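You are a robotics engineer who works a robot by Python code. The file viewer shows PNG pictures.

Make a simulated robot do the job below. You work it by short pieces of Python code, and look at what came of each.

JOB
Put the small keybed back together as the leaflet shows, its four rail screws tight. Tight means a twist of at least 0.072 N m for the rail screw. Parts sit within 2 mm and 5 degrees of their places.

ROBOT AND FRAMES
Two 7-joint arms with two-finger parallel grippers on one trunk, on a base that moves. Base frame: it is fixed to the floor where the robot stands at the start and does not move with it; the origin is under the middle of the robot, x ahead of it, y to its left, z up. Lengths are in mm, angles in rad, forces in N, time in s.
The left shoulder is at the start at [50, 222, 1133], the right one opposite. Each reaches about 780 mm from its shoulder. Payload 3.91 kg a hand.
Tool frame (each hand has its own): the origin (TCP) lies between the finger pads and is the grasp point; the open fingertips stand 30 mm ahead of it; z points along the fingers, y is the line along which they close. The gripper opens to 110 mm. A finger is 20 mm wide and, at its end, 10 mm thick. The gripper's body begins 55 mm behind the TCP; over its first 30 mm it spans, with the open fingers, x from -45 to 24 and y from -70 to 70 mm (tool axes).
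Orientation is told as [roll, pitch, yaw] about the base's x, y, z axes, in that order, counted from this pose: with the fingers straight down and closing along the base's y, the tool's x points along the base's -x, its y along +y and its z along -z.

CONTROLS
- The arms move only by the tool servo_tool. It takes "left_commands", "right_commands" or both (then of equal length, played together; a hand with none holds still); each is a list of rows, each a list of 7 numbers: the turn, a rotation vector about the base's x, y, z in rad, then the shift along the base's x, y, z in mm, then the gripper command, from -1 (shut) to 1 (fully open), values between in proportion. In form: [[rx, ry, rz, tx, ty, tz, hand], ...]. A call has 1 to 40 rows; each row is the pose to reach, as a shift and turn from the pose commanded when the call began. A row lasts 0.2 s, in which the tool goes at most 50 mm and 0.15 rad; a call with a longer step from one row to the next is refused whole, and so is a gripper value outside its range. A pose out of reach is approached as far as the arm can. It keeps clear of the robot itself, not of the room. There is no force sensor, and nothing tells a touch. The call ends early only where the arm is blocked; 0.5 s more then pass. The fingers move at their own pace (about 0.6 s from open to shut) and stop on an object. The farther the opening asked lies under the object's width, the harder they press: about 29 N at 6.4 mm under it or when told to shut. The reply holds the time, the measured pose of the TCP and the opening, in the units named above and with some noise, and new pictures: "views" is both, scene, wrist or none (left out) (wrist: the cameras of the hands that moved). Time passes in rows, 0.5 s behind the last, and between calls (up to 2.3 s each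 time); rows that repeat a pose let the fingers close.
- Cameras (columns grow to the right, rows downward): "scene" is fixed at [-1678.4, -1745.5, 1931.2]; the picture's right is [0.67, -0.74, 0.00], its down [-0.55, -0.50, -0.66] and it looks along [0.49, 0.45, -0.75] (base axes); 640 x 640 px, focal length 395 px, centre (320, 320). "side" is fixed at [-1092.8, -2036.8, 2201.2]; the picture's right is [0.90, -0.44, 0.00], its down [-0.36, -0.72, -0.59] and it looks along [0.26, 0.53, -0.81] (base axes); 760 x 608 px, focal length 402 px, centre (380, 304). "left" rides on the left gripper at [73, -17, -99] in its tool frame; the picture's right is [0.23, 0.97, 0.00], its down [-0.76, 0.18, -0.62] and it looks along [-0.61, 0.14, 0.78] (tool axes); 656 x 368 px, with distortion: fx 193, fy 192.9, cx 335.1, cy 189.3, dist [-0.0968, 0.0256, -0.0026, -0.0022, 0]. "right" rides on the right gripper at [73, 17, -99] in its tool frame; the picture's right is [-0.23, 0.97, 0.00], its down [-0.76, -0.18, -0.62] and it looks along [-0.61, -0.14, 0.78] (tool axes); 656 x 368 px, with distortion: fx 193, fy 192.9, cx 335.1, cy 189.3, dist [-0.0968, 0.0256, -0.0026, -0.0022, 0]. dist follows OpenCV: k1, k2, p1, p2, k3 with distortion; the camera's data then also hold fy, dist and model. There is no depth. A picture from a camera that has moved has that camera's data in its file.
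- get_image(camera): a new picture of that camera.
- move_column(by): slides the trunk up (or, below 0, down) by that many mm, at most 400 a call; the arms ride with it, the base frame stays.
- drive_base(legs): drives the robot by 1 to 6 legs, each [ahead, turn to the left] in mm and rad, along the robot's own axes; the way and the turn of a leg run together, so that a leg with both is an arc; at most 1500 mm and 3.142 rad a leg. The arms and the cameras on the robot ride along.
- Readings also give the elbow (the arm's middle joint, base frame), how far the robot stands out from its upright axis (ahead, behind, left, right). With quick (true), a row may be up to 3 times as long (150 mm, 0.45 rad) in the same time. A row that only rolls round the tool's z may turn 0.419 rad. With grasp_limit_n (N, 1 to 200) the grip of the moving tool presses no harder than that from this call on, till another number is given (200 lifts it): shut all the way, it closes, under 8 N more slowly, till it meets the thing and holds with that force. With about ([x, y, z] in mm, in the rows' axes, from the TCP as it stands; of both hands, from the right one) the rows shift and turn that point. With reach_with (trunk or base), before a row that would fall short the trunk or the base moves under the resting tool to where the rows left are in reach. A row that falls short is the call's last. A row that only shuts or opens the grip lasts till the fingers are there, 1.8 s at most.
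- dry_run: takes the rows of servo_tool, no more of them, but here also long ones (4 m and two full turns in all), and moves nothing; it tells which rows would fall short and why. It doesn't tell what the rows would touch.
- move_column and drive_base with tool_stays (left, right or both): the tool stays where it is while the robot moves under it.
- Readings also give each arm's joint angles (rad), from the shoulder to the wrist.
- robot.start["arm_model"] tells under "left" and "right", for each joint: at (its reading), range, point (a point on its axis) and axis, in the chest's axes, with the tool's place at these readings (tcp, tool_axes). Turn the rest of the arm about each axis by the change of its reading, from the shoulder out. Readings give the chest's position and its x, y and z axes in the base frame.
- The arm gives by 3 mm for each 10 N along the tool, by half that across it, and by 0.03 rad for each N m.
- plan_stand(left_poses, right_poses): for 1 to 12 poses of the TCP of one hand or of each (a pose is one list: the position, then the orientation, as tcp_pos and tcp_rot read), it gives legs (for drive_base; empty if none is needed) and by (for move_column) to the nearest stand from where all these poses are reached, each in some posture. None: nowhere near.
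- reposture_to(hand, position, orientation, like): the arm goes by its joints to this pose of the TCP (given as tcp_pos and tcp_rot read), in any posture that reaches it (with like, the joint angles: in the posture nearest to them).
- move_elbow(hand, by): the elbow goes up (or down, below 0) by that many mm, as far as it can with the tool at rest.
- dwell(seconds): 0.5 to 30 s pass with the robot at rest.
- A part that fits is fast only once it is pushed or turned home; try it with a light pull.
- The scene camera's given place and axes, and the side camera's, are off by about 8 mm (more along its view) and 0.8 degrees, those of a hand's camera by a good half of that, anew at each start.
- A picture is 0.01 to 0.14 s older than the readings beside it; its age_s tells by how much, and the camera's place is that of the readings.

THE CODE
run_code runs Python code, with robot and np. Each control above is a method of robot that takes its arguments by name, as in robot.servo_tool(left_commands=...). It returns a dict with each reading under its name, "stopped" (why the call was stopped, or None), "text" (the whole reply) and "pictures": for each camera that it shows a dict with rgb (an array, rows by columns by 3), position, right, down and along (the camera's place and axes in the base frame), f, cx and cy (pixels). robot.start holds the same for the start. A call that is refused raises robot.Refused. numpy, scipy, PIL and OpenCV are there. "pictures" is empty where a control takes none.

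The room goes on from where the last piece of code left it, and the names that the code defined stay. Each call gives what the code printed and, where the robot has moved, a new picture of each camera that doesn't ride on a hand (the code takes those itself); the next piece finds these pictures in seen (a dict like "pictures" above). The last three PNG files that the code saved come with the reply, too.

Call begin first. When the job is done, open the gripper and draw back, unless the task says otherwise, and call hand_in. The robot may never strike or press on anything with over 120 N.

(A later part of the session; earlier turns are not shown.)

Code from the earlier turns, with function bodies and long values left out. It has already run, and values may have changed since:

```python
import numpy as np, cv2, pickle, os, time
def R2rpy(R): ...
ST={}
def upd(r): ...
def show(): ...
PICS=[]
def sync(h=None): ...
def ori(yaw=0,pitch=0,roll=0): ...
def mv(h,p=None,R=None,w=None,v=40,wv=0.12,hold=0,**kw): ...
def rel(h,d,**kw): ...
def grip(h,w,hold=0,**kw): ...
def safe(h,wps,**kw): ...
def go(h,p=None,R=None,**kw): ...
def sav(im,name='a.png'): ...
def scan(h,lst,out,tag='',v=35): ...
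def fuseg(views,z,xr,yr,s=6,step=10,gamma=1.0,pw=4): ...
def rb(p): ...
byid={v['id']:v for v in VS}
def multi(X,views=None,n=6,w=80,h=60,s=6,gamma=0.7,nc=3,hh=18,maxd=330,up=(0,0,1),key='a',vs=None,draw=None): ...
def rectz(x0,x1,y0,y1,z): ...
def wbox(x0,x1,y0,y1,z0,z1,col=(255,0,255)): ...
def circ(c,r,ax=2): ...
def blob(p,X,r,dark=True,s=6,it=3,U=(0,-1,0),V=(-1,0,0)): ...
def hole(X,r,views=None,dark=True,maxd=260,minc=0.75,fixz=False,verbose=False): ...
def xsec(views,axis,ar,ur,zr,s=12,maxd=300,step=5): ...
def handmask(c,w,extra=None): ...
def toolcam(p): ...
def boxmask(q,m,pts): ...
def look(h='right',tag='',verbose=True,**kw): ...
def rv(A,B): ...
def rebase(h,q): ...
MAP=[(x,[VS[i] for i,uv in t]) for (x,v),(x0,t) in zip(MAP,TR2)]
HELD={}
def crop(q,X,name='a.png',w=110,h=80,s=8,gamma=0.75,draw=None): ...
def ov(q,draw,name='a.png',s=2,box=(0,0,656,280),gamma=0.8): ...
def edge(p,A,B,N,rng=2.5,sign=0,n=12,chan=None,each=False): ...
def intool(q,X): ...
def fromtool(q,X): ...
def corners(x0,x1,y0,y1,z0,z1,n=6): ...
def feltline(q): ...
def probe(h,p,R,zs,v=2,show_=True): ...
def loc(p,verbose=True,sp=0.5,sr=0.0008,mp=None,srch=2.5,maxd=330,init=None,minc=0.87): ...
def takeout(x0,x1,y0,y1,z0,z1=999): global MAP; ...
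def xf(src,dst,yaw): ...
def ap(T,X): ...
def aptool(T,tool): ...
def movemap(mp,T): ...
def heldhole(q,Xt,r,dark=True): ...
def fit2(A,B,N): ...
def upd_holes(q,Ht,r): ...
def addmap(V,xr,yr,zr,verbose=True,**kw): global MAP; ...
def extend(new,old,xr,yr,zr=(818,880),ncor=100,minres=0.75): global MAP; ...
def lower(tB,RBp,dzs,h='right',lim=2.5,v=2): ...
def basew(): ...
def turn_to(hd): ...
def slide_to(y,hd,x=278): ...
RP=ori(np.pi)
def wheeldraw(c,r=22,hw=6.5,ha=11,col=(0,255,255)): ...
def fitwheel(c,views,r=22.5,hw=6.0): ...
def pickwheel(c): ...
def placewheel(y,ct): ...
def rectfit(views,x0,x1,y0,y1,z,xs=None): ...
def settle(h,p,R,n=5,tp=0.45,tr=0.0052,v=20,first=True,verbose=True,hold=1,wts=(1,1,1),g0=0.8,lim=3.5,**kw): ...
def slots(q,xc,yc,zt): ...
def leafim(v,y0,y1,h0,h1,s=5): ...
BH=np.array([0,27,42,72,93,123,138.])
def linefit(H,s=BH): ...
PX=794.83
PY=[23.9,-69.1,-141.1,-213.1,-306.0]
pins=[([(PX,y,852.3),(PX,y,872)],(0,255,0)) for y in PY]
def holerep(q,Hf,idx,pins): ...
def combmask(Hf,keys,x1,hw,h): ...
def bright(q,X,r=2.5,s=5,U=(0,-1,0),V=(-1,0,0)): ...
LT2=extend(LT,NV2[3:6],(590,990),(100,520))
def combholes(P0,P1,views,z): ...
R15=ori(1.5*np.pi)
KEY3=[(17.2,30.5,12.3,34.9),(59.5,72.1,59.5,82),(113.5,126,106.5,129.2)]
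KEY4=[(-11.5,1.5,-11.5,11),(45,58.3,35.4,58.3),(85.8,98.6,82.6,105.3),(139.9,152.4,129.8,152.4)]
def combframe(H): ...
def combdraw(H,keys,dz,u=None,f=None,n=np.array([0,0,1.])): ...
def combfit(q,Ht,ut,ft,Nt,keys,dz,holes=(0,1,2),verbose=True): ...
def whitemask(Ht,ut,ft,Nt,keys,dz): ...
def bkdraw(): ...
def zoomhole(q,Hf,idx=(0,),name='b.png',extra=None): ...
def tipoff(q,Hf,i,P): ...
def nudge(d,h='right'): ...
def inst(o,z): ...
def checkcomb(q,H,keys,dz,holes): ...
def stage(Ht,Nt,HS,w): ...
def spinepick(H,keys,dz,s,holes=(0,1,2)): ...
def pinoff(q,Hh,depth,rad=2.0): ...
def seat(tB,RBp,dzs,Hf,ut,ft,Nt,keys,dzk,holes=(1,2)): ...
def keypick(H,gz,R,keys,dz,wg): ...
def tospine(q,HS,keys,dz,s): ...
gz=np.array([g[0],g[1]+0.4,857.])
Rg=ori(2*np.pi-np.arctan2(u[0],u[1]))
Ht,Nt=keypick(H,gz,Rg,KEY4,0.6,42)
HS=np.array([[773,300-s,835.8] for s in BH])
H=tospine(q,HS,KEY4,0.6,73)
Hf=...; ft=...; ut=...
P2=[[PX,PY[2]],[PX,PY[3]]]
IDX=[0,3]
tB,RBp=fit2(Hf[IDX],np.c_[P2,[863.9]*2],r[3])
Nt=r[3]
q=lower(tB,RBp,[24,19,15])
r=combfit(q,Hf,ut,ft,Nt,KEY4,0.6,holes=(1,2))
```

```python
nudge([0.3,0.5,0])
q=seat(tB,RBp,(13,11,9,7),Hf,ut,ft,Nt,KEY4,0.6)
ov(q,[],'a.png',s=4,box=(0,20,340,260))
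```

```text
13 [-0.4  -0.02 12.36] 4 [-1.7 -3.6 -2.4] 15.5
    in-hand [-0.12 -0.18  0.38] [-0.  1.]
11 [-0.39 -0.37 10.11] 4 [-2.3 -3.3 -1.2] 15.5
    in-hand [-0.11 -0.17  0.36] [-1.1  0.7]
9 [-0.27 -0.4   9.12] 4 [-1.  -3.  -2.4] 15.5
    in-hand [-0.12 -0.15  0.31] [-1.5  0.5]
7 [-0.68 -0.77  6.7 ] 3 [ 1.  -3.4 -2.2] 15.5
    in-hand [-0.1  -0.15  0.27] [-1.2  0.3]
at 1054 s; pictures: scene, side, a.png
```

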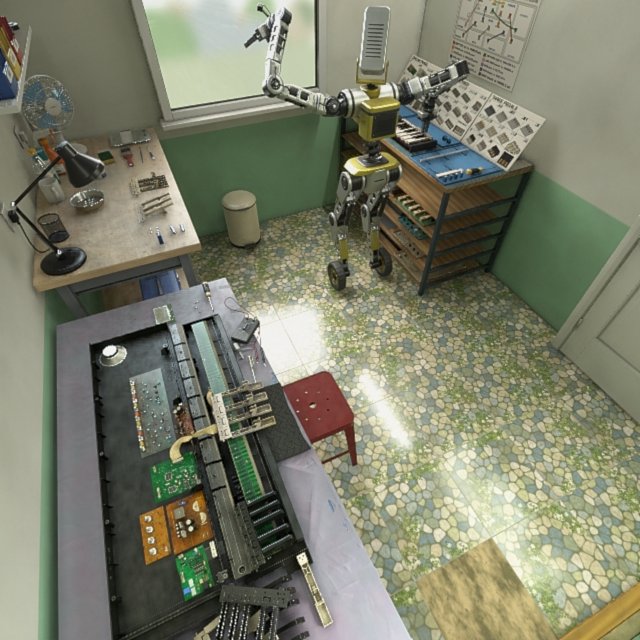

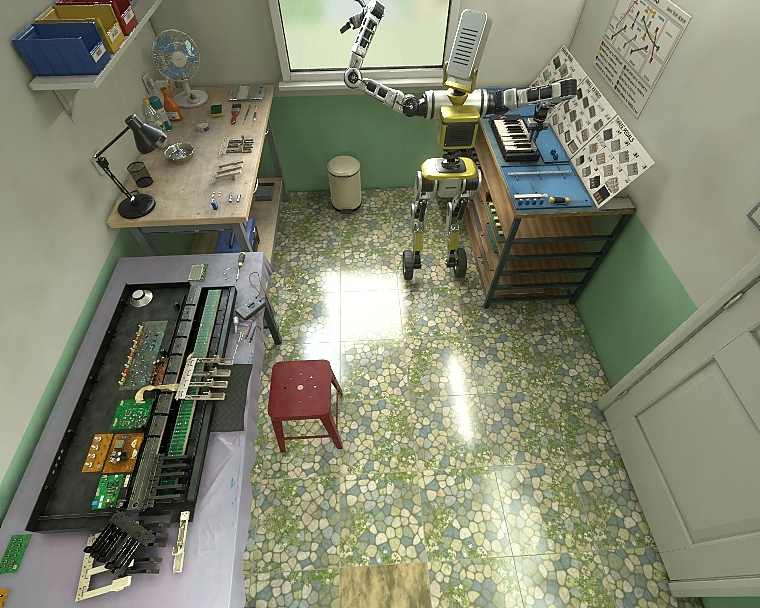

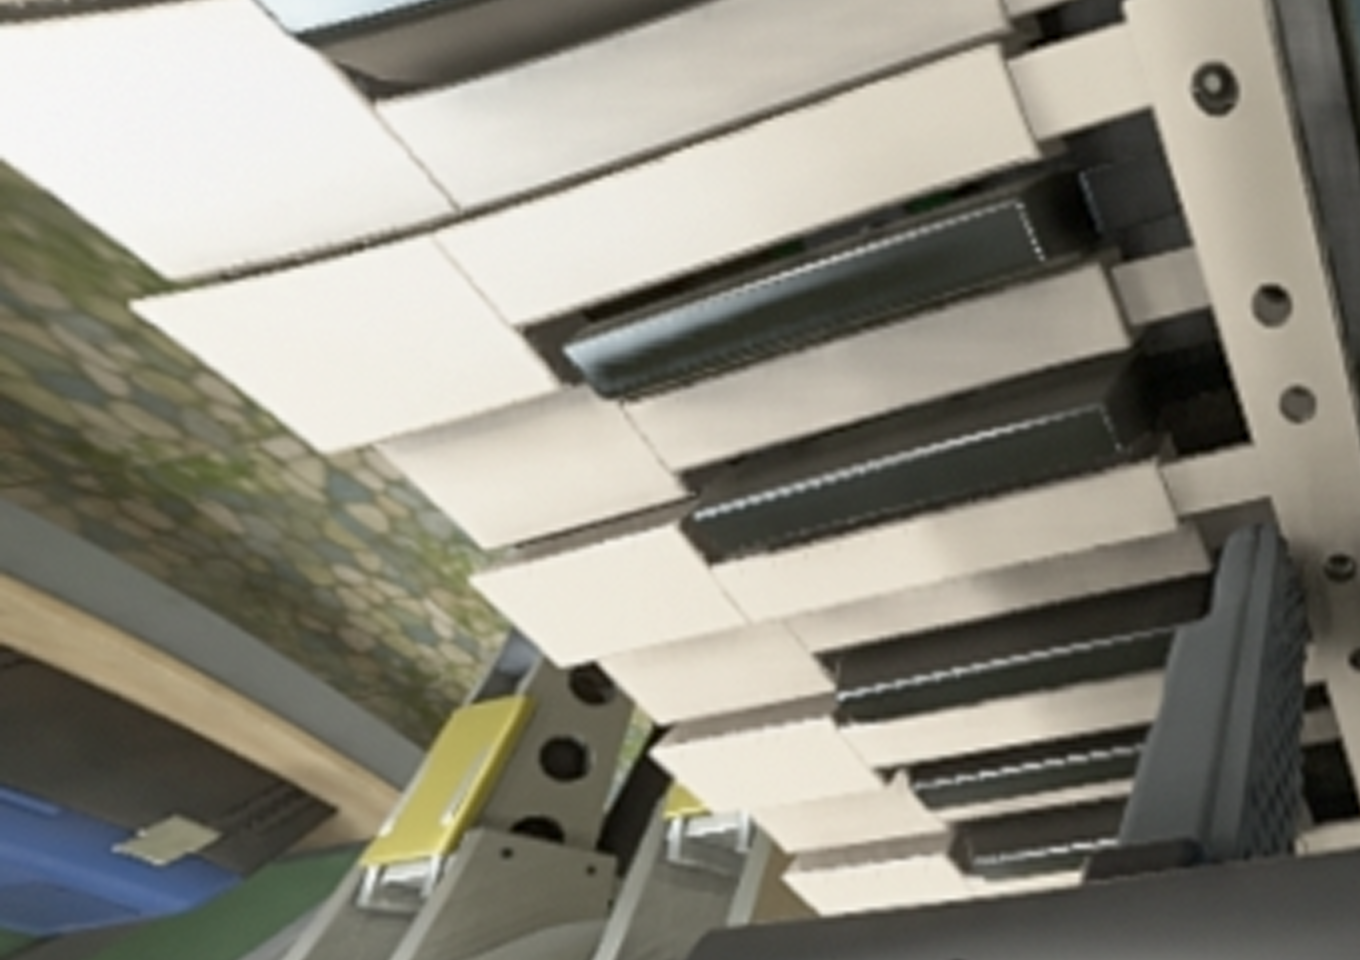

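```python
q=seat(tB,RBp,(4,2,0,-1),Hf,ut,ft,Nt,KEY4,0.6)
ov(q,[],'a.png',s=4,box=(0,20,340,260))
```

```text
4 [ 0.12 -0.59  3.1 ] 3 [-2.3 -3.5  0.2] 15.5
    in-hand [-0.11 -0.13  0.28] [-2.9  0.4]
2 [ 0.09 -0.61  1.57] 2 [-2.1 -4.2 -0.7] 15.5
    in-hand [-0.13 -0.12  0.27] [-3.3  0.4]
0 [ 0.15 -0.63 -0.12] 3 [-1.3 -2.2 -1.3] 15.5
    in-hand [-0.16 -0.11  0.33] [-4.5  1.5]
-1 [ 0.16 -0.63 -0.12] 3 [-1.3 -2.1 -1.4] 15.5
    in-hand [-0.15 -0.11  0.32] [-4.3  1.5]
at 1056 s; pictures: scene, side, a.png
```

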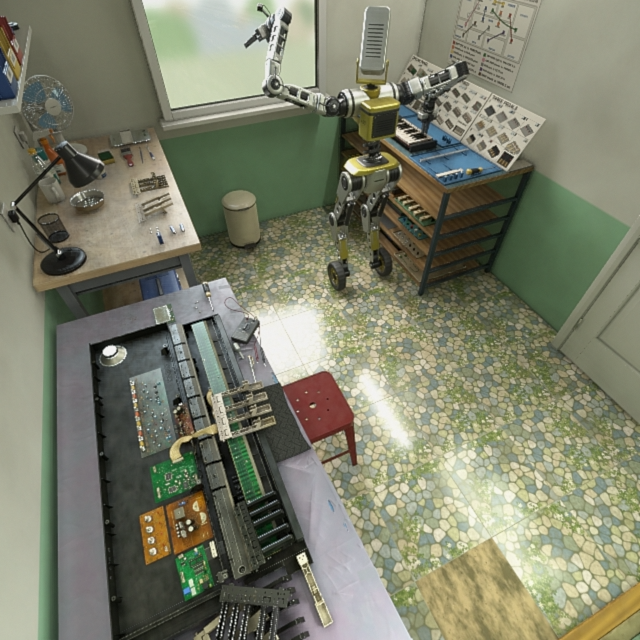

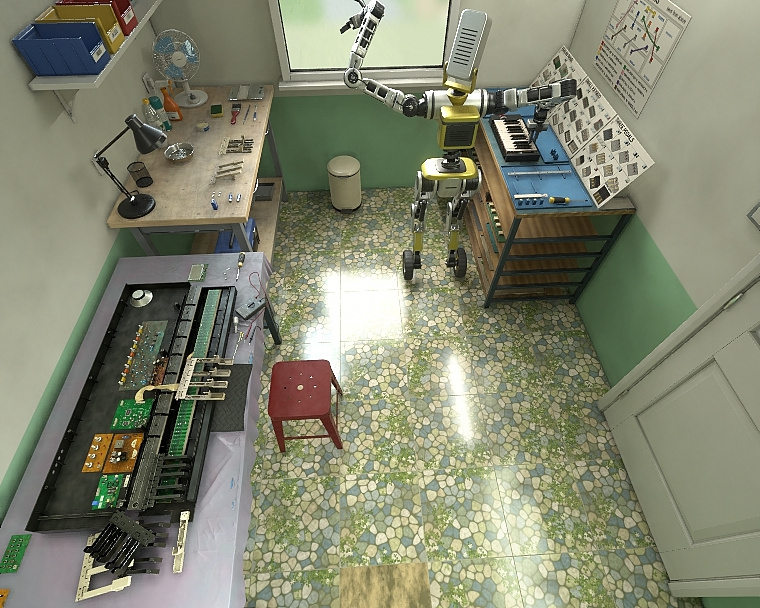

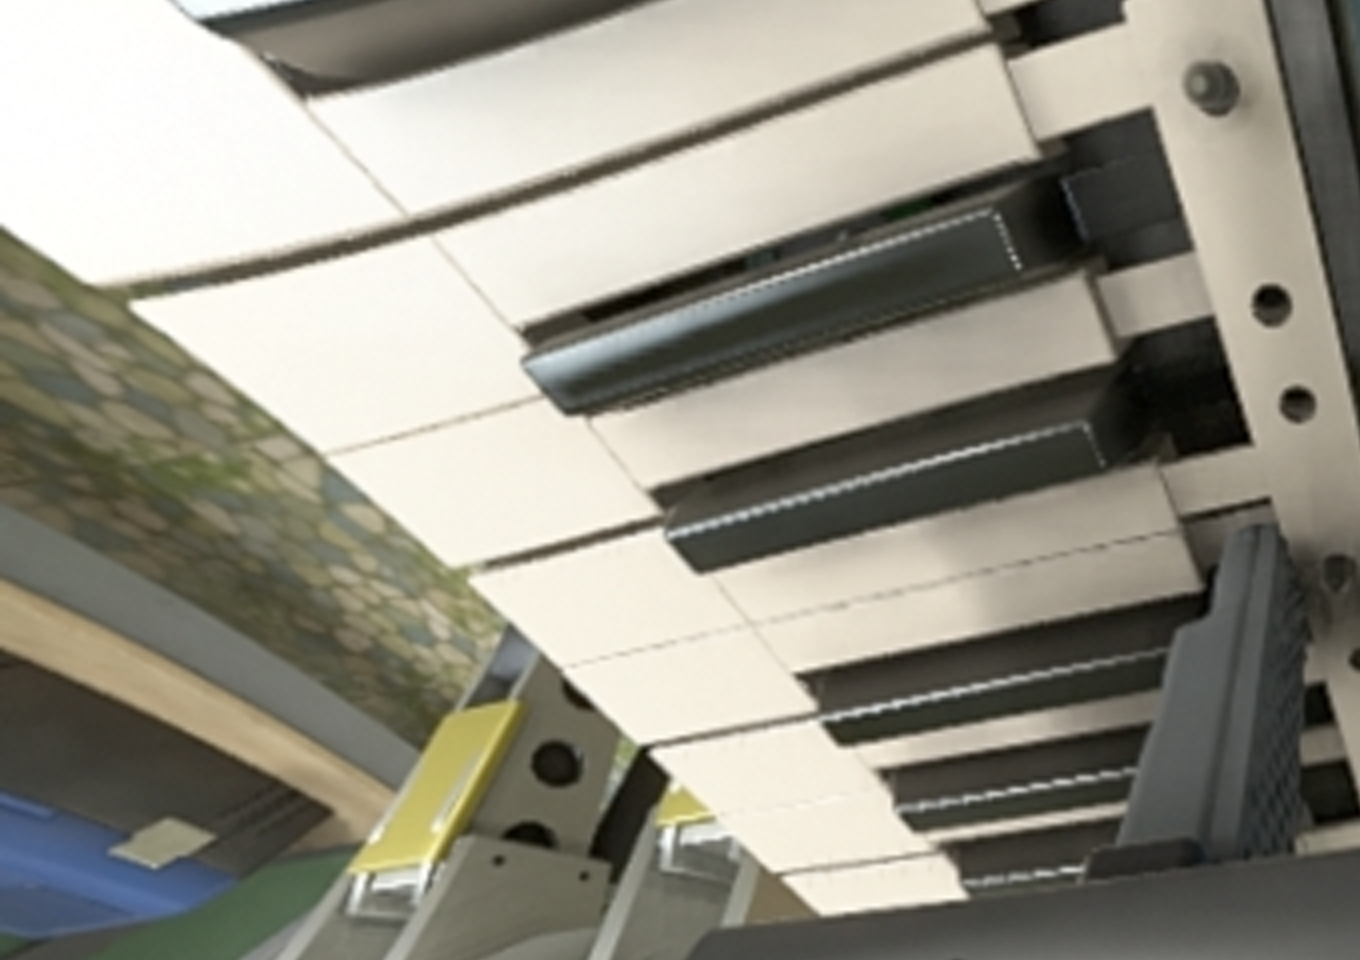

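```python
mv('right',tB+[0,0,0.5],RBp,v=2)
grip('right',22,hold=2); HELD['right']=None
mv('right',tB+[0,0,28],RBp,v=7); mv('right',tB+[0,0,60],RBp,v=20,hold=1)
takeout(625,806,-297,36,0); print(len(MAP))
grip('right',108)
NV=[]
scan('right',[([790,-240,940],R15),([770,-150,945],R15),([750,-180,950],ori(1.25*np.pi)),([745,-230,940],RP),([735,-140,950],RP),([745,-60,940],RP),([735,0,950],RP),([680,-40,940],RP),([680,-150,940],RP)],NV,'keys')
go('right',[740,-200,985],RP)
turn_to(0.9); show(); print(basew())
scan('right',[([740,-420,945],RP),([745,-300,935],RP),([690,-290,935],RP),([790,-300,935],R15)],NV,'keys')
show()
NV=[loc(PICS[v['id']],False) for v in NV]; print([v['nloc'] for v in NV])
NV4=extend(NV,[byid[v['id']] for v in LT2[1:3]],(590,990),(-480,140))
sav(fuseg(NV4,864.3,(600,830),(-350,110),s=3.2,step=20,gamma=0.9),'a.png')
for o_ in (0,1):
    print([np.round(hole([PX,PY[2*o_]-s,863.9],2.8,NV4,dark=True)[0],1).tolist() for s in (27,42,123,138)])
```

```text
131
left W pos [ 110.3  142.7 1426.7] rpy [ 0.006  0.998 -1.54 ] w 109.8 q [2.796, 1.204, -1.707, 1.695, -1.965, 1.981, 0.763] elb [ -56.  -41. 1298.]
right W pos [ 777.3 -535.2  985.1] rpy [-0.002 -0.003  2.474] w 107.9 q [0.674, 2.145, -1.045, 2.203, -1.349, 1.096, 1.698] elb [ 630. -746. 1302.]
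t 1074.7 base [83.5, -494.9, 0.495] chestW [ 272.2 -424.6 1180.2] out [408.0, 293.0, 555.0, 567.0] trunk [-423.0, 60.0]
(np.float64(272.24593043333414), np.float64(-424.6496124600707), np.float64(0.9014397646465998))
left W pos [ 110.5  142.6 1427. ] rpy [ 0.007  0.998 -1.539] w 109.8 q [2.796, 1.199, -1.707, 1.689, -1.963, 1.981, 0.759] elb [ -57.  -42. 1297.]
right W pos [ 791.6 -302.   934.2] rpy [ 0.    -0.001 -1.569] w 107.9 q [0.888, 1.107, -0.899, 1.838, -1.834, 1.684, -0.056] elb [ 757. -587. 1094.]
t 1081.5 base [83.5, -494.9, 0.495] chestW [ 272.5 -423.5 1179.3] out [511.0, 293.0, 554.0, 552.0] trunk [-423.0, 60.0]
[0, 0, 0, 4, 0, 0, 0, 0, 0, 12, 7, 4, 3]
obs 477 rms px 0.08925333475995441 pose dev [0.383 0.179 0.58  0.327 0.298 0.349]
tracks 134 104 added 98 [43 37 51 54 71 56 34 24 31  3 29 16 28]
[[794.6, -3.4, 863.6], [794.5, -18.6, 863.7], [794.3, -99.7, 863.8], [794.2, -114.8, 863.8]]
[[794.7, -168.8, 863.8], [794.6, -183.8, 863.8], [794.6, -264.7, 863.9], [794.6, -279.6, 863.9]]
at 1081 s; pictures: scene, side, a.png
```

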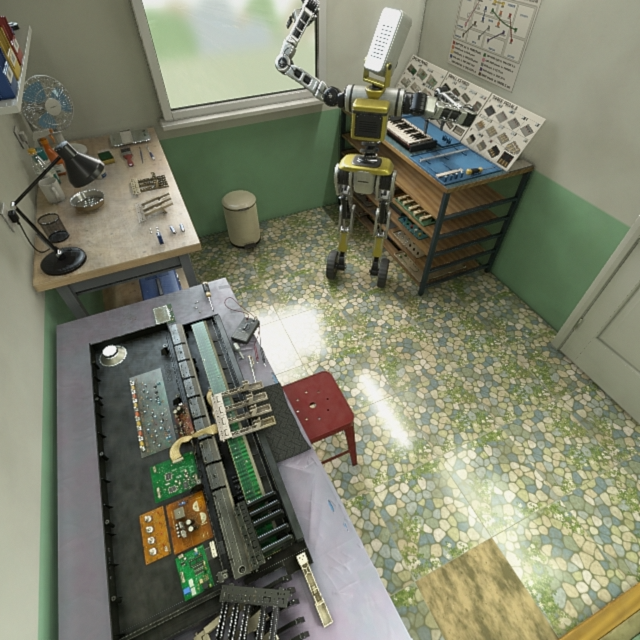

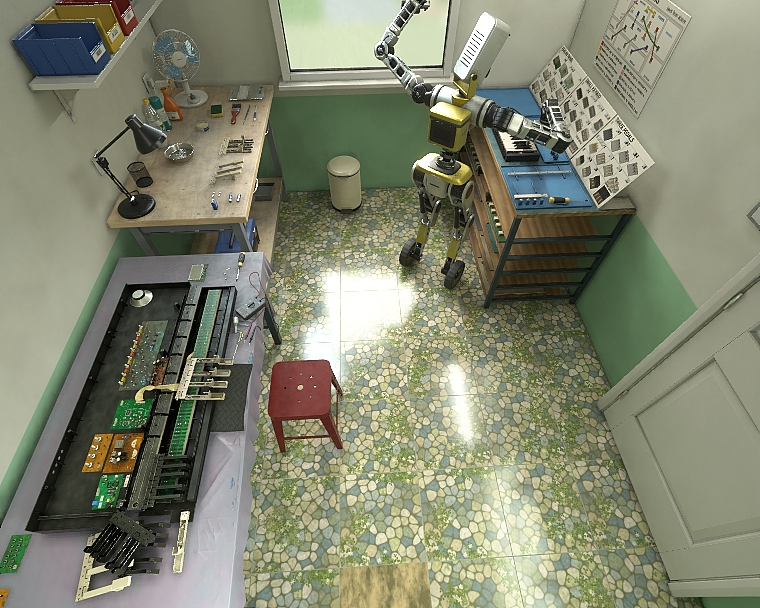

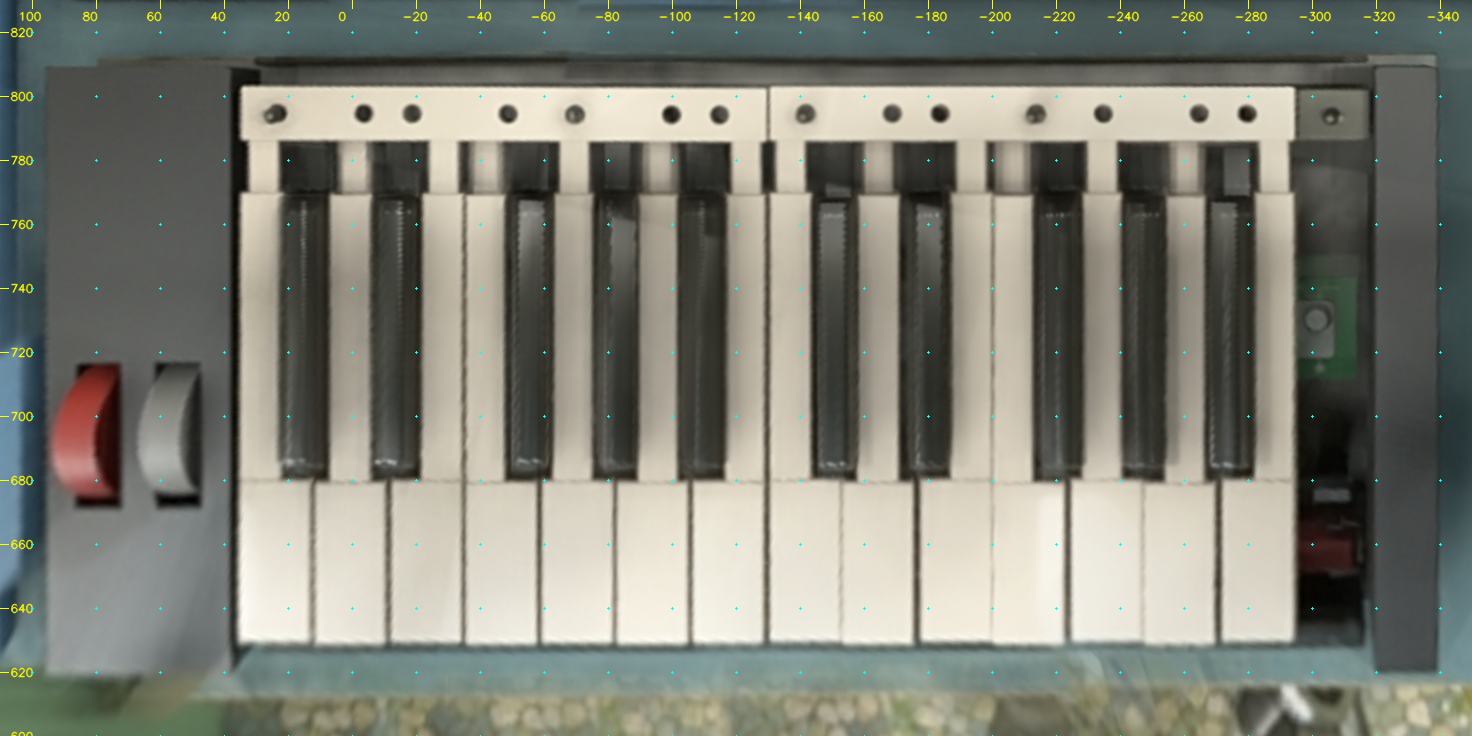

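```python
go('right',[760,-330,985],ori(1.25*np.pi))
turn_to(0.4); show(); print(basew())
RV=[]
scan('right',[([730,-480,945],RP),([650,-500,940],RP),([820,-490,940],RP),([880,-520,945],RP),([860,-640,940],RP),([780,-620,935],RP),([720,-650,925],RP),([650,-640,925],RP),([610,-700,925],RP),([680,-720,925],RP),([760,-730,935],RP),([860,-730,935],RP)],RV,'rtray')
show()
RV=[loc(PICS[v['id']],False) for v in RV]; print([v['nloc'] for v in RV])
RV2=extend(RV,[NV4[9]],(585,990),(-790,-380))
sav(fuseg(RV2,838,(580,1000),(-790,-400),s=2.8,step=20,gamma=0.8),'a.png')
```

```text
left W pos [ 398.2  150.8 1426.5] rpy [ 0.005  1.    -2.032] w 109.8 q [2.796, 1.201, -1.705, 1.689, -1.965, 1.981, 0.759] elb [ 163.   65. 1294.]
right W pos [ 744.6 -574.   985.1] rpy [ 0.002 -0.002 -2.855] w 107.9 q [0.885, 1.216, -0.787, 2.042, -1.712, 1.787, 0.84] elb [ 603. -820. 1117.]
t 1085.4 base [84.1, -496.7, -0.0] chestW [ 272.5 -423.5 1179.3] out [472.0, 293.0, 554.0, 567.0] trunk [-421.0, 61.0]
(np.float64(272.496239203508), np.float64(-423.4548967953312), np.float64(0.4068999934390287))
left W pos [ 397.6  150.3 1428.3] rpy [ 0.005  0.999 -2.034] w 109.8 q [2.798, 1.189, -1.705, 1.674, -1.965, 1.983, 0.752] elb [ 166.   66. 1299.]
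right W pos [ 859.6 -730.9  935.6] rpy [ 0.    -0.001  3.141] w 107.9 q [0.902, 1.307, -0.892, 1.398, -1.735, 1.571, 0.44] elb [ 592. -837. 1129.]
t 1098.8 base [84.1, -496.7, -0.002] chestW [ 271.9 -423.1 1176. ] out [505.0, 293.0, 553.0, 584.0] trunk [-421.0, 61.0]
[20, 10, 14, 12, 7, 13, 12, 7, 5, 10, 8, 5]
obs 101 rms px 0.0722872942961771 pose dev [0.18  0.167 0.31  0.318 0.304 0.246]
tracks 34 26 added 5 [13  4 11  6  4 11 15  9  4  5  3  1]
at 1099 s; pictures: scene, side, a.png
```

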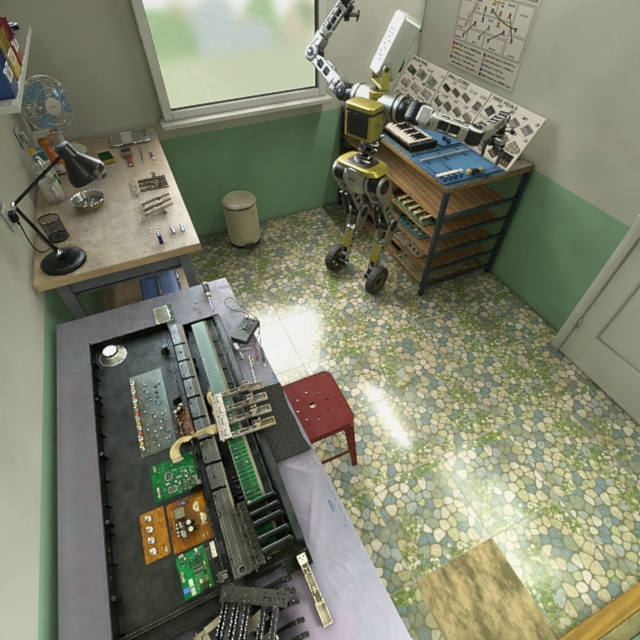

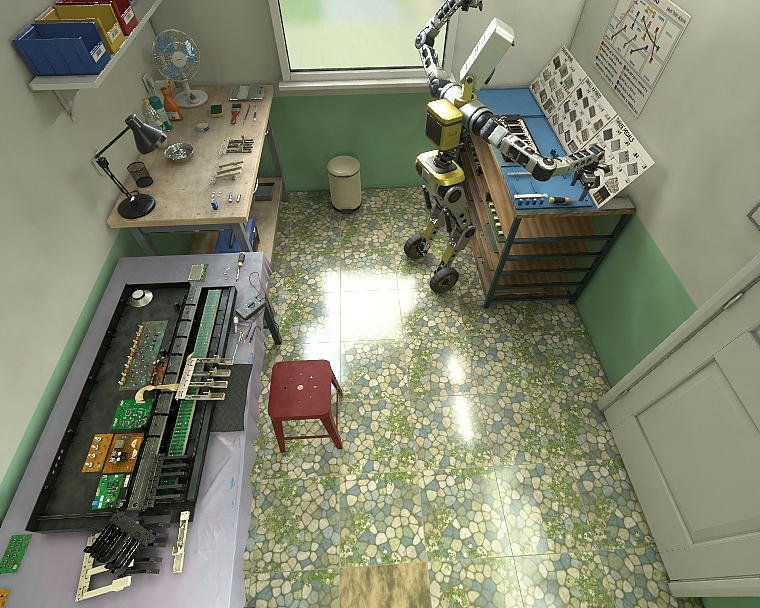

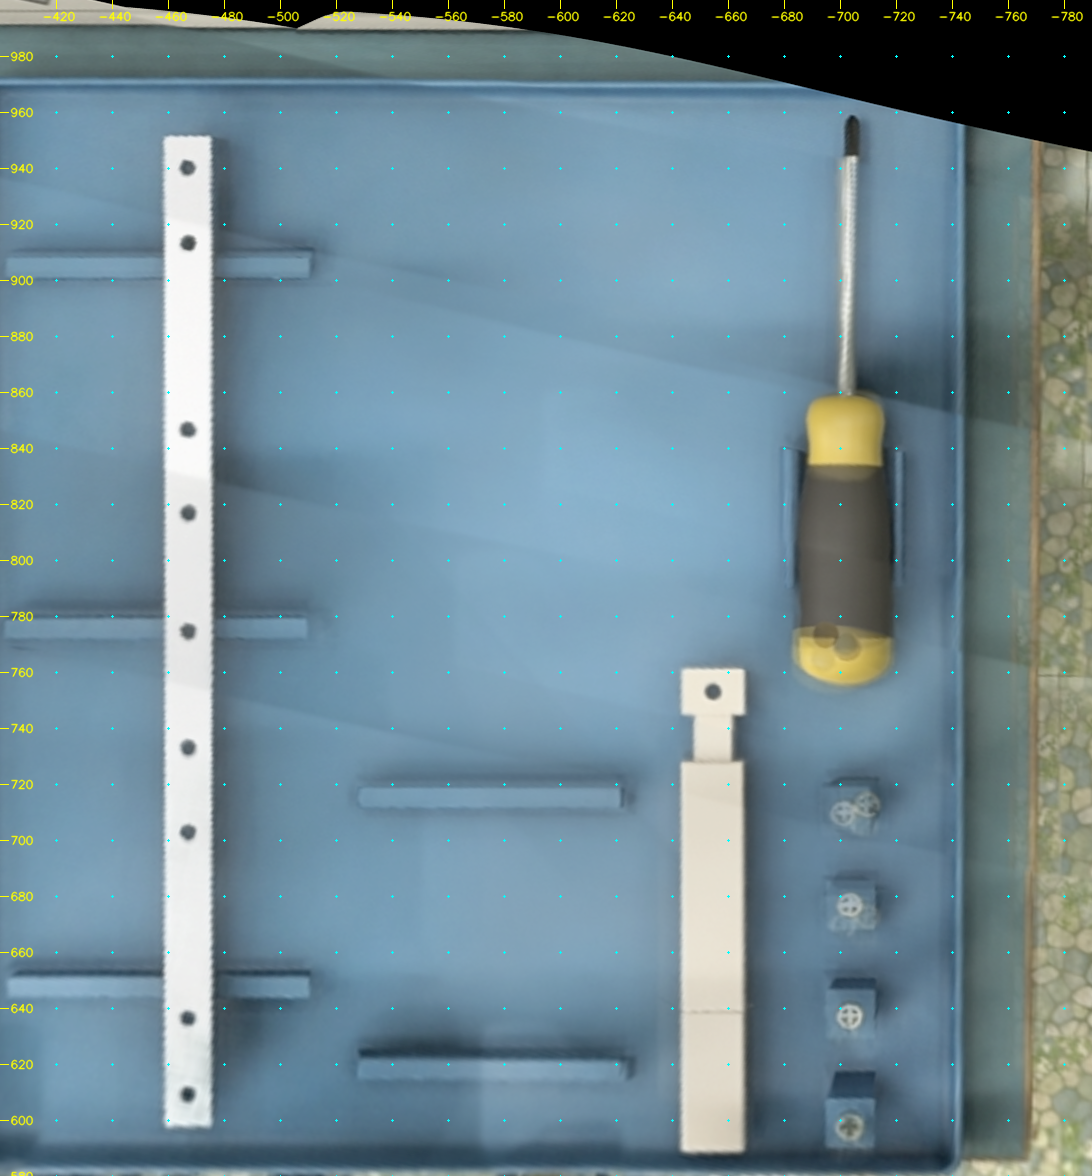

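```python
print(hole([753.2,-654.4,835.8],2.8,RV2,minc=0.55))
RH=[]
for x in (940.3,913.3,846.8,817,774.7,733.2,703,636.5,609.2):
    r=hole([x,-467,840.5],2.7,RV2,minc=0.55,maxd=300); print(None if r is None else (r[0].round(2),r[1:])); RH.append(r[0])
RH=np.array(RH); print((RH[0,0]-RH[:,0]).round(2))
print(rectfit(RV2,588.7,728.4,-665.8,-643.2,836.4))
print(multi([676,-703.5,850],RV2,n=6,w=56,h=50,s=8,gamma=0.8,key='a'))
print(multi([753,-654.4,832],RV2,n=6,w=70,h=50,s=6,gamma=0.8,key='b'))
```

```text
(array([ 752.85, -654.19,  836.13]), 2.88, 4, 0.1)
(array([ 940.3 , -467.46,  839.73]), (2.73, 2, 0.0))
(array([ 913.19, -467.55,  839.89]), (2.68, 3, 0.1))
(array([ 847.15, -467.43,  839.96]), (2.6, 4, 0.1))
(array([ 817.08, -467.53,  839.99]), (2.61, 6, 0.2))
(array([ 775.01, -467.45,  839.95]), (2.55, 5, 0.1))
(array([ 733.22, -467.62,  840.33]), (2.65, 5, 0.2))
(array([ 703.2 , -467.48,  840.24]), (2.61, 5, 0.2))
(array([ 637.49, -467.59,  840.47]), (2.64, 3, 0.1))
(array([ 610.07, -467.4 ,  840.04]), (2.5, 3, 0.3))
[  0.    27.11  93.15 123.22 165.29 207.08 237.1  302.81 330.23]
{'x0': [587.94, 587.83, 587.99], 'x1': [727.35, 727.22, 727.56, 727.46, 727.57, 727.45, 727.52, 727.07], 'y0': [(604, -665.47), (604, -665.12), (604, -665.1), (604, -665.29), (604, -665.15), (713, -665.85), (713, -665.12), (713, -665.21), (713, -665.13), (713, -664.93), (713, -665.07)], 'y1': [(604, -642.58), (604, -642.63), (604, -642.73), (604, -642.73), (713, -643.07), (713, -642.47), (713, -642.9), (713, -642.87), (713, -642.71)]}
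[790, 789, 791, 792, 782]
[788, 791, 787, 782, 786, 793]
at 1099 s; pictures: a.png, b.png
```

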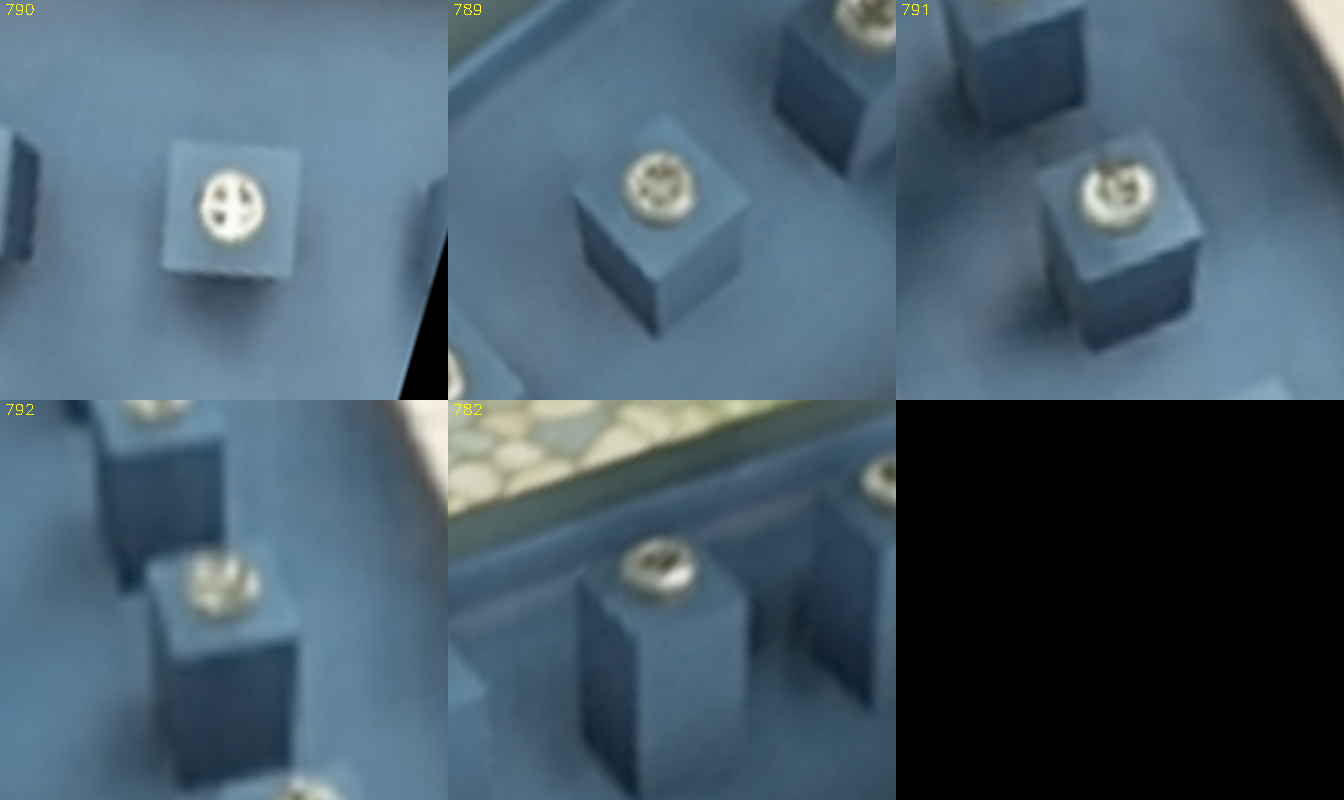

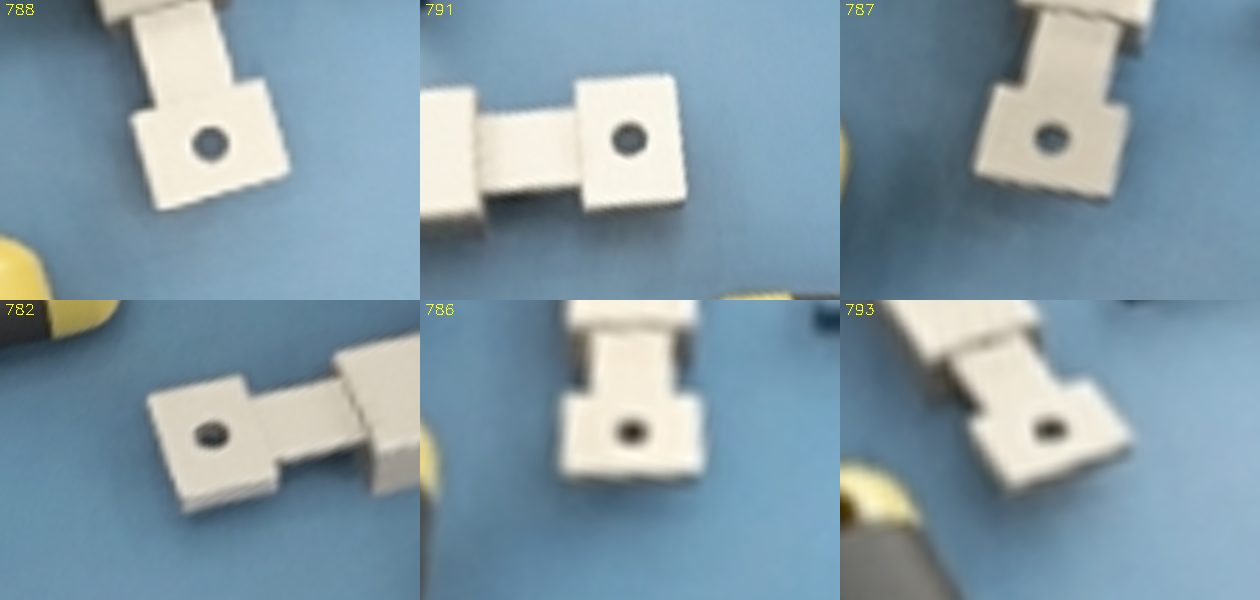

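```python
KH=np.array([752.85,-654.15,835.9]); kf=np.array([-1,0.0012,0]); ku=np.cross([0,0,1.],kf)
def keydraw(o,u,f,n=np.array([0,0,1.])):
    def rc(s0,s1,d0,d1,z): return [o+u*s+f*d+n*z for s,d in((s0,d0),(s1,d0),(s1,d1),(s0,d1),(s0,d0))]
    return [(rc(-11.25,11.25,-8.5,8.5,0),(0,255,0)),(rc(-11.25,11.25,25.3,165,0.6),(0,255,0)),(np.array([o+2.9*(np.cos(t)*u+np.sin(t)*f) for t in np.linspace(0,6.3,24)]),(255,0,255))]
g=KH+kf*58+[0,-0.4,0]; g[2]=862.6
safe('right',[([760,-660,935],RP),([g[0],g[1],925],RP)],w=32,v=30,hold=3)
q=settle('right',g+[0,0,22],RP,n=3)
ov(q,keydraw(KH,ku,kf),'a.png',s=3,box=(130,0,560,260)); print(blob(q,KH,2.9)[1:])
```

```text
settle 796 it 2 n 9 err [-0.35  0.13 -0.16] [-2.8 -0.1  0.6]
(np.float64(2.9759468270726037), 0.027768155164994646, array([ 753.143, -653.909,  835.9  ]))
at 1104 s; pictures: scene, side, a.png
```

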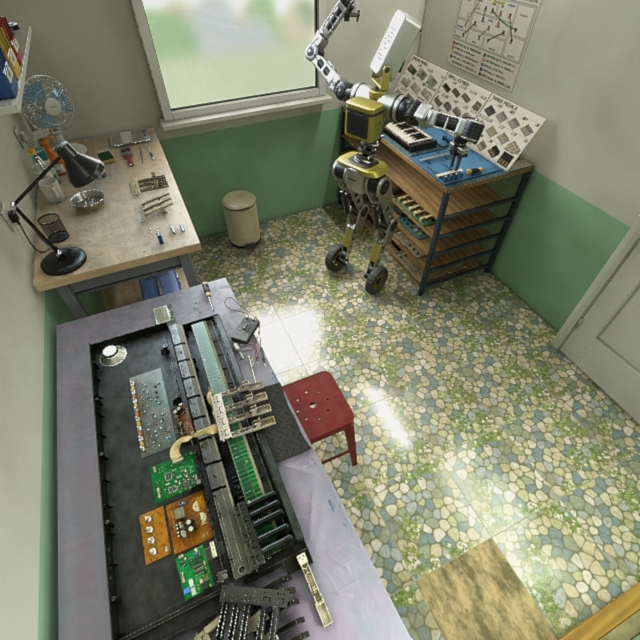

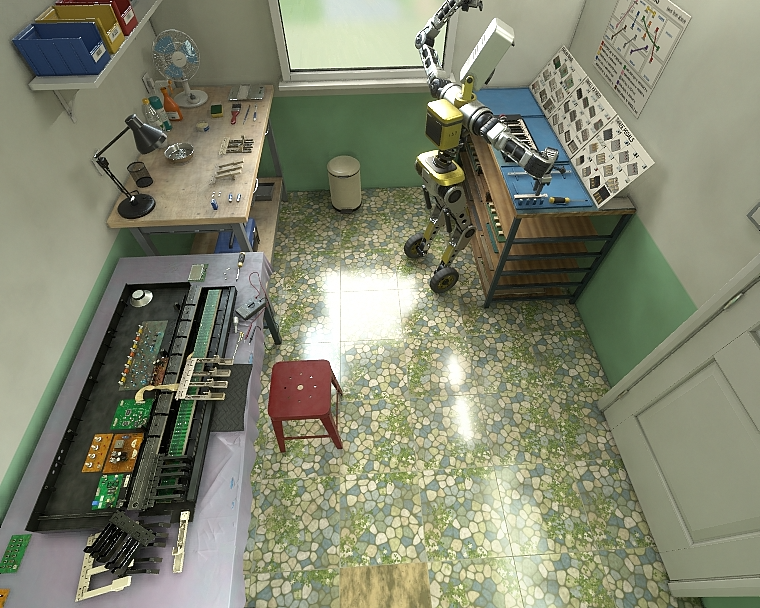

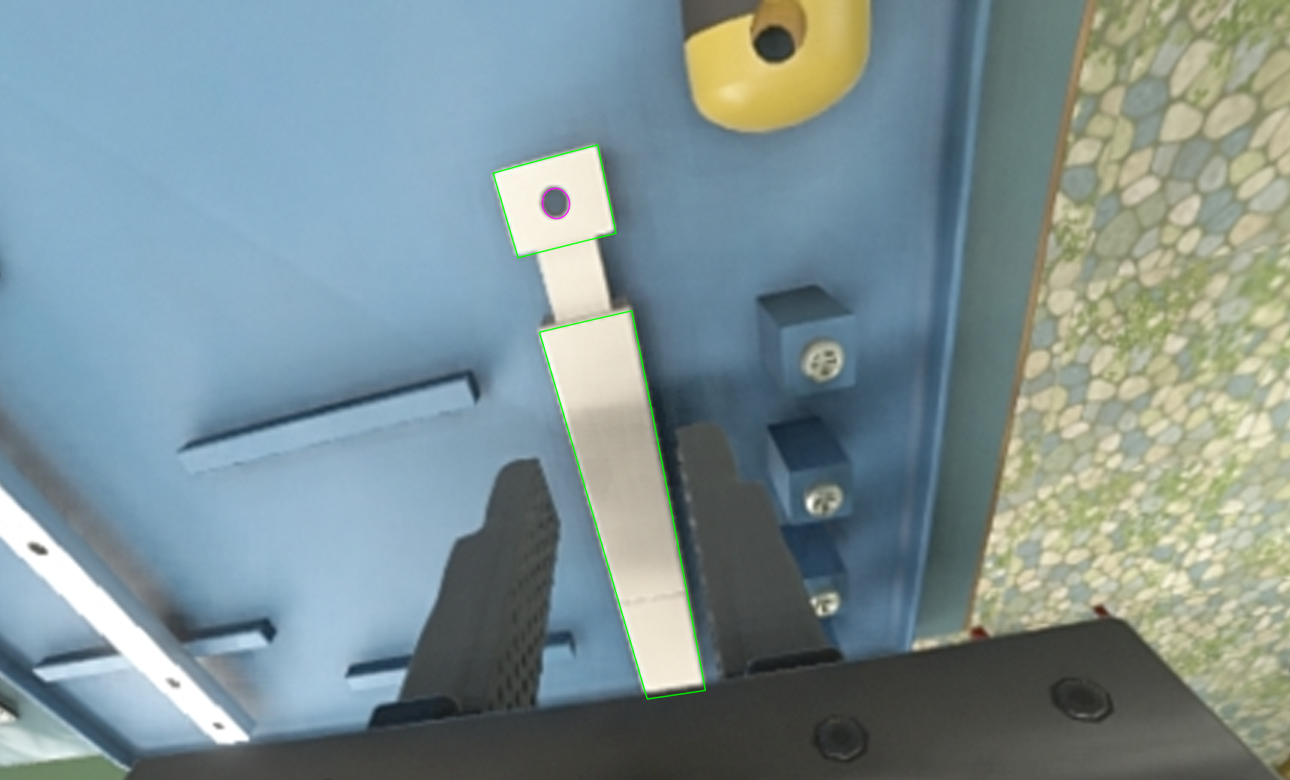

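```python
g[2]=862.9
q=lower(g,RP,[10,4],v=5); q=settle('right',g,RP,n=3,v=3)
print('w',grip('right',10,hold=4,grasp_limit_n=16))
q1=look(); Rt=q1['tool'][1].T; Kt=intool(q1,KH); ut,ft,Nt=Rt@ku,Rt@kf,Rt@[0,0,1.]
takeout(583,766,-670,-638,826)
HELD['right']=[[Kt+ut*s+ft*d+Nt*z for s,d,z in corners(-12.5,12.5,-9.5,166,-12,1)]]
rel('right',[0,0,15],v=4,hold=2); q2=look()
def keyfit(q,Kt,ut,ft,Nt):
    tc=toolcam(q); h=heldhole(q,Kt,2.9,True)[0]
    e=[(edge(tc,Kt+ut*sg*11.25+ft*d0+Nt*0.6,Kt+ut*sg*11.25+ft*d1+Nt*0.6,ut*sg,sign=-1)) for d0,d1 in((28,42),(90,115)) for sg in(1,-1)]
    print('  hole',(h-Kt).round(2),'edges',np.round(e,2),'centre near/far',round((e[0]-e[1])/2,2),round((e[2]-e[3])/2,2)); return h,e
h,e=keyfit(q2,Kt,ut,ft,Nt); print(Kt,ST['right_width'])
ov(toolcam(q2),keydraw(Kt,ut,ft,Nt),'b.png',s=3,box=(130,0,560,260))
assert np.abs(h-Kt).max()<1.2
Kt=h
tB,RBp=fit2([Kt,Kt+ft*150],[[794.7,-306.3,863.9],[644.7,-306.9,863.9]],Nt); print(tB,R2rpy(RBp))
safe('right',[([g[0],g[1],945],None),([tB[0],tB[1],945],RBp)],v=30,hold=1)
q=look()
q=settle('right',tB+[0,0,30],RBp,n=3); keyfit(q,Kt,ut,ft,Nt)
ov(q,pins,'a.png',s=3,box=(130,0,560,260))
```

```text
10 [ 0.09 -0.48  9.2 ] 11 [-2.  -1.   1.2] 31.8
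4 [ 0.16 -0.64  2.69] 10 [-0.6  0.6  0.9] 31.8
 settle 799 it 0 n 9 err [ 0.05 -0.36 -0.33] [-0.4 -0.2  1.5]
w 21.6
loc 800 n 7 / 13 d [ 0.27  0.49 -0.29] sd [0.08 0.1  0.35] tool [ 695.53 -654.22  862.08] -cmd [ 0.68  0.26 -0.82] [ 0.3 -0.2  0.2]
loc 801 n 3 / 7 d [ 0.49 -0.44 -0.14] sd [0.12 0.18 0.2 ] tool [ 694.42 -654.91  877.6 ] -cmd [-0.43 -0.43 -0.3 ] [-0.2 -1.1  2. ]
  hole [ 0.25 -0.23  0.  ] edges [-0.69  0.19  1.47  0.54] centre near/far -0.44 0.47
[57.32  -0.052 26.19 ] 21.6
[ 737.126 -306.899  890.08 ] [-0.     0.    -3.136]
loc 802 n 37 / 43 d [-0.18 -0.45 -0.81] sd [0.08 0.09 0.08] tool [ 735.3  -307.78  943.26] -cmd [-1.82 -0.88 -1.74] [ 1.4 -3.   4.8]
 settle 805 it 2 n 34 err [ 0.22 -0.39 -0.03] [ 2.1 -1.5  4.8]
  hole [0.03 0.04 0.  ] edges [ 0.28 -0.09 -2.46 -0.84] centre near/far 0.18 -0.81
at 1115 s; pictures: scene, side, b.png, a.png
```

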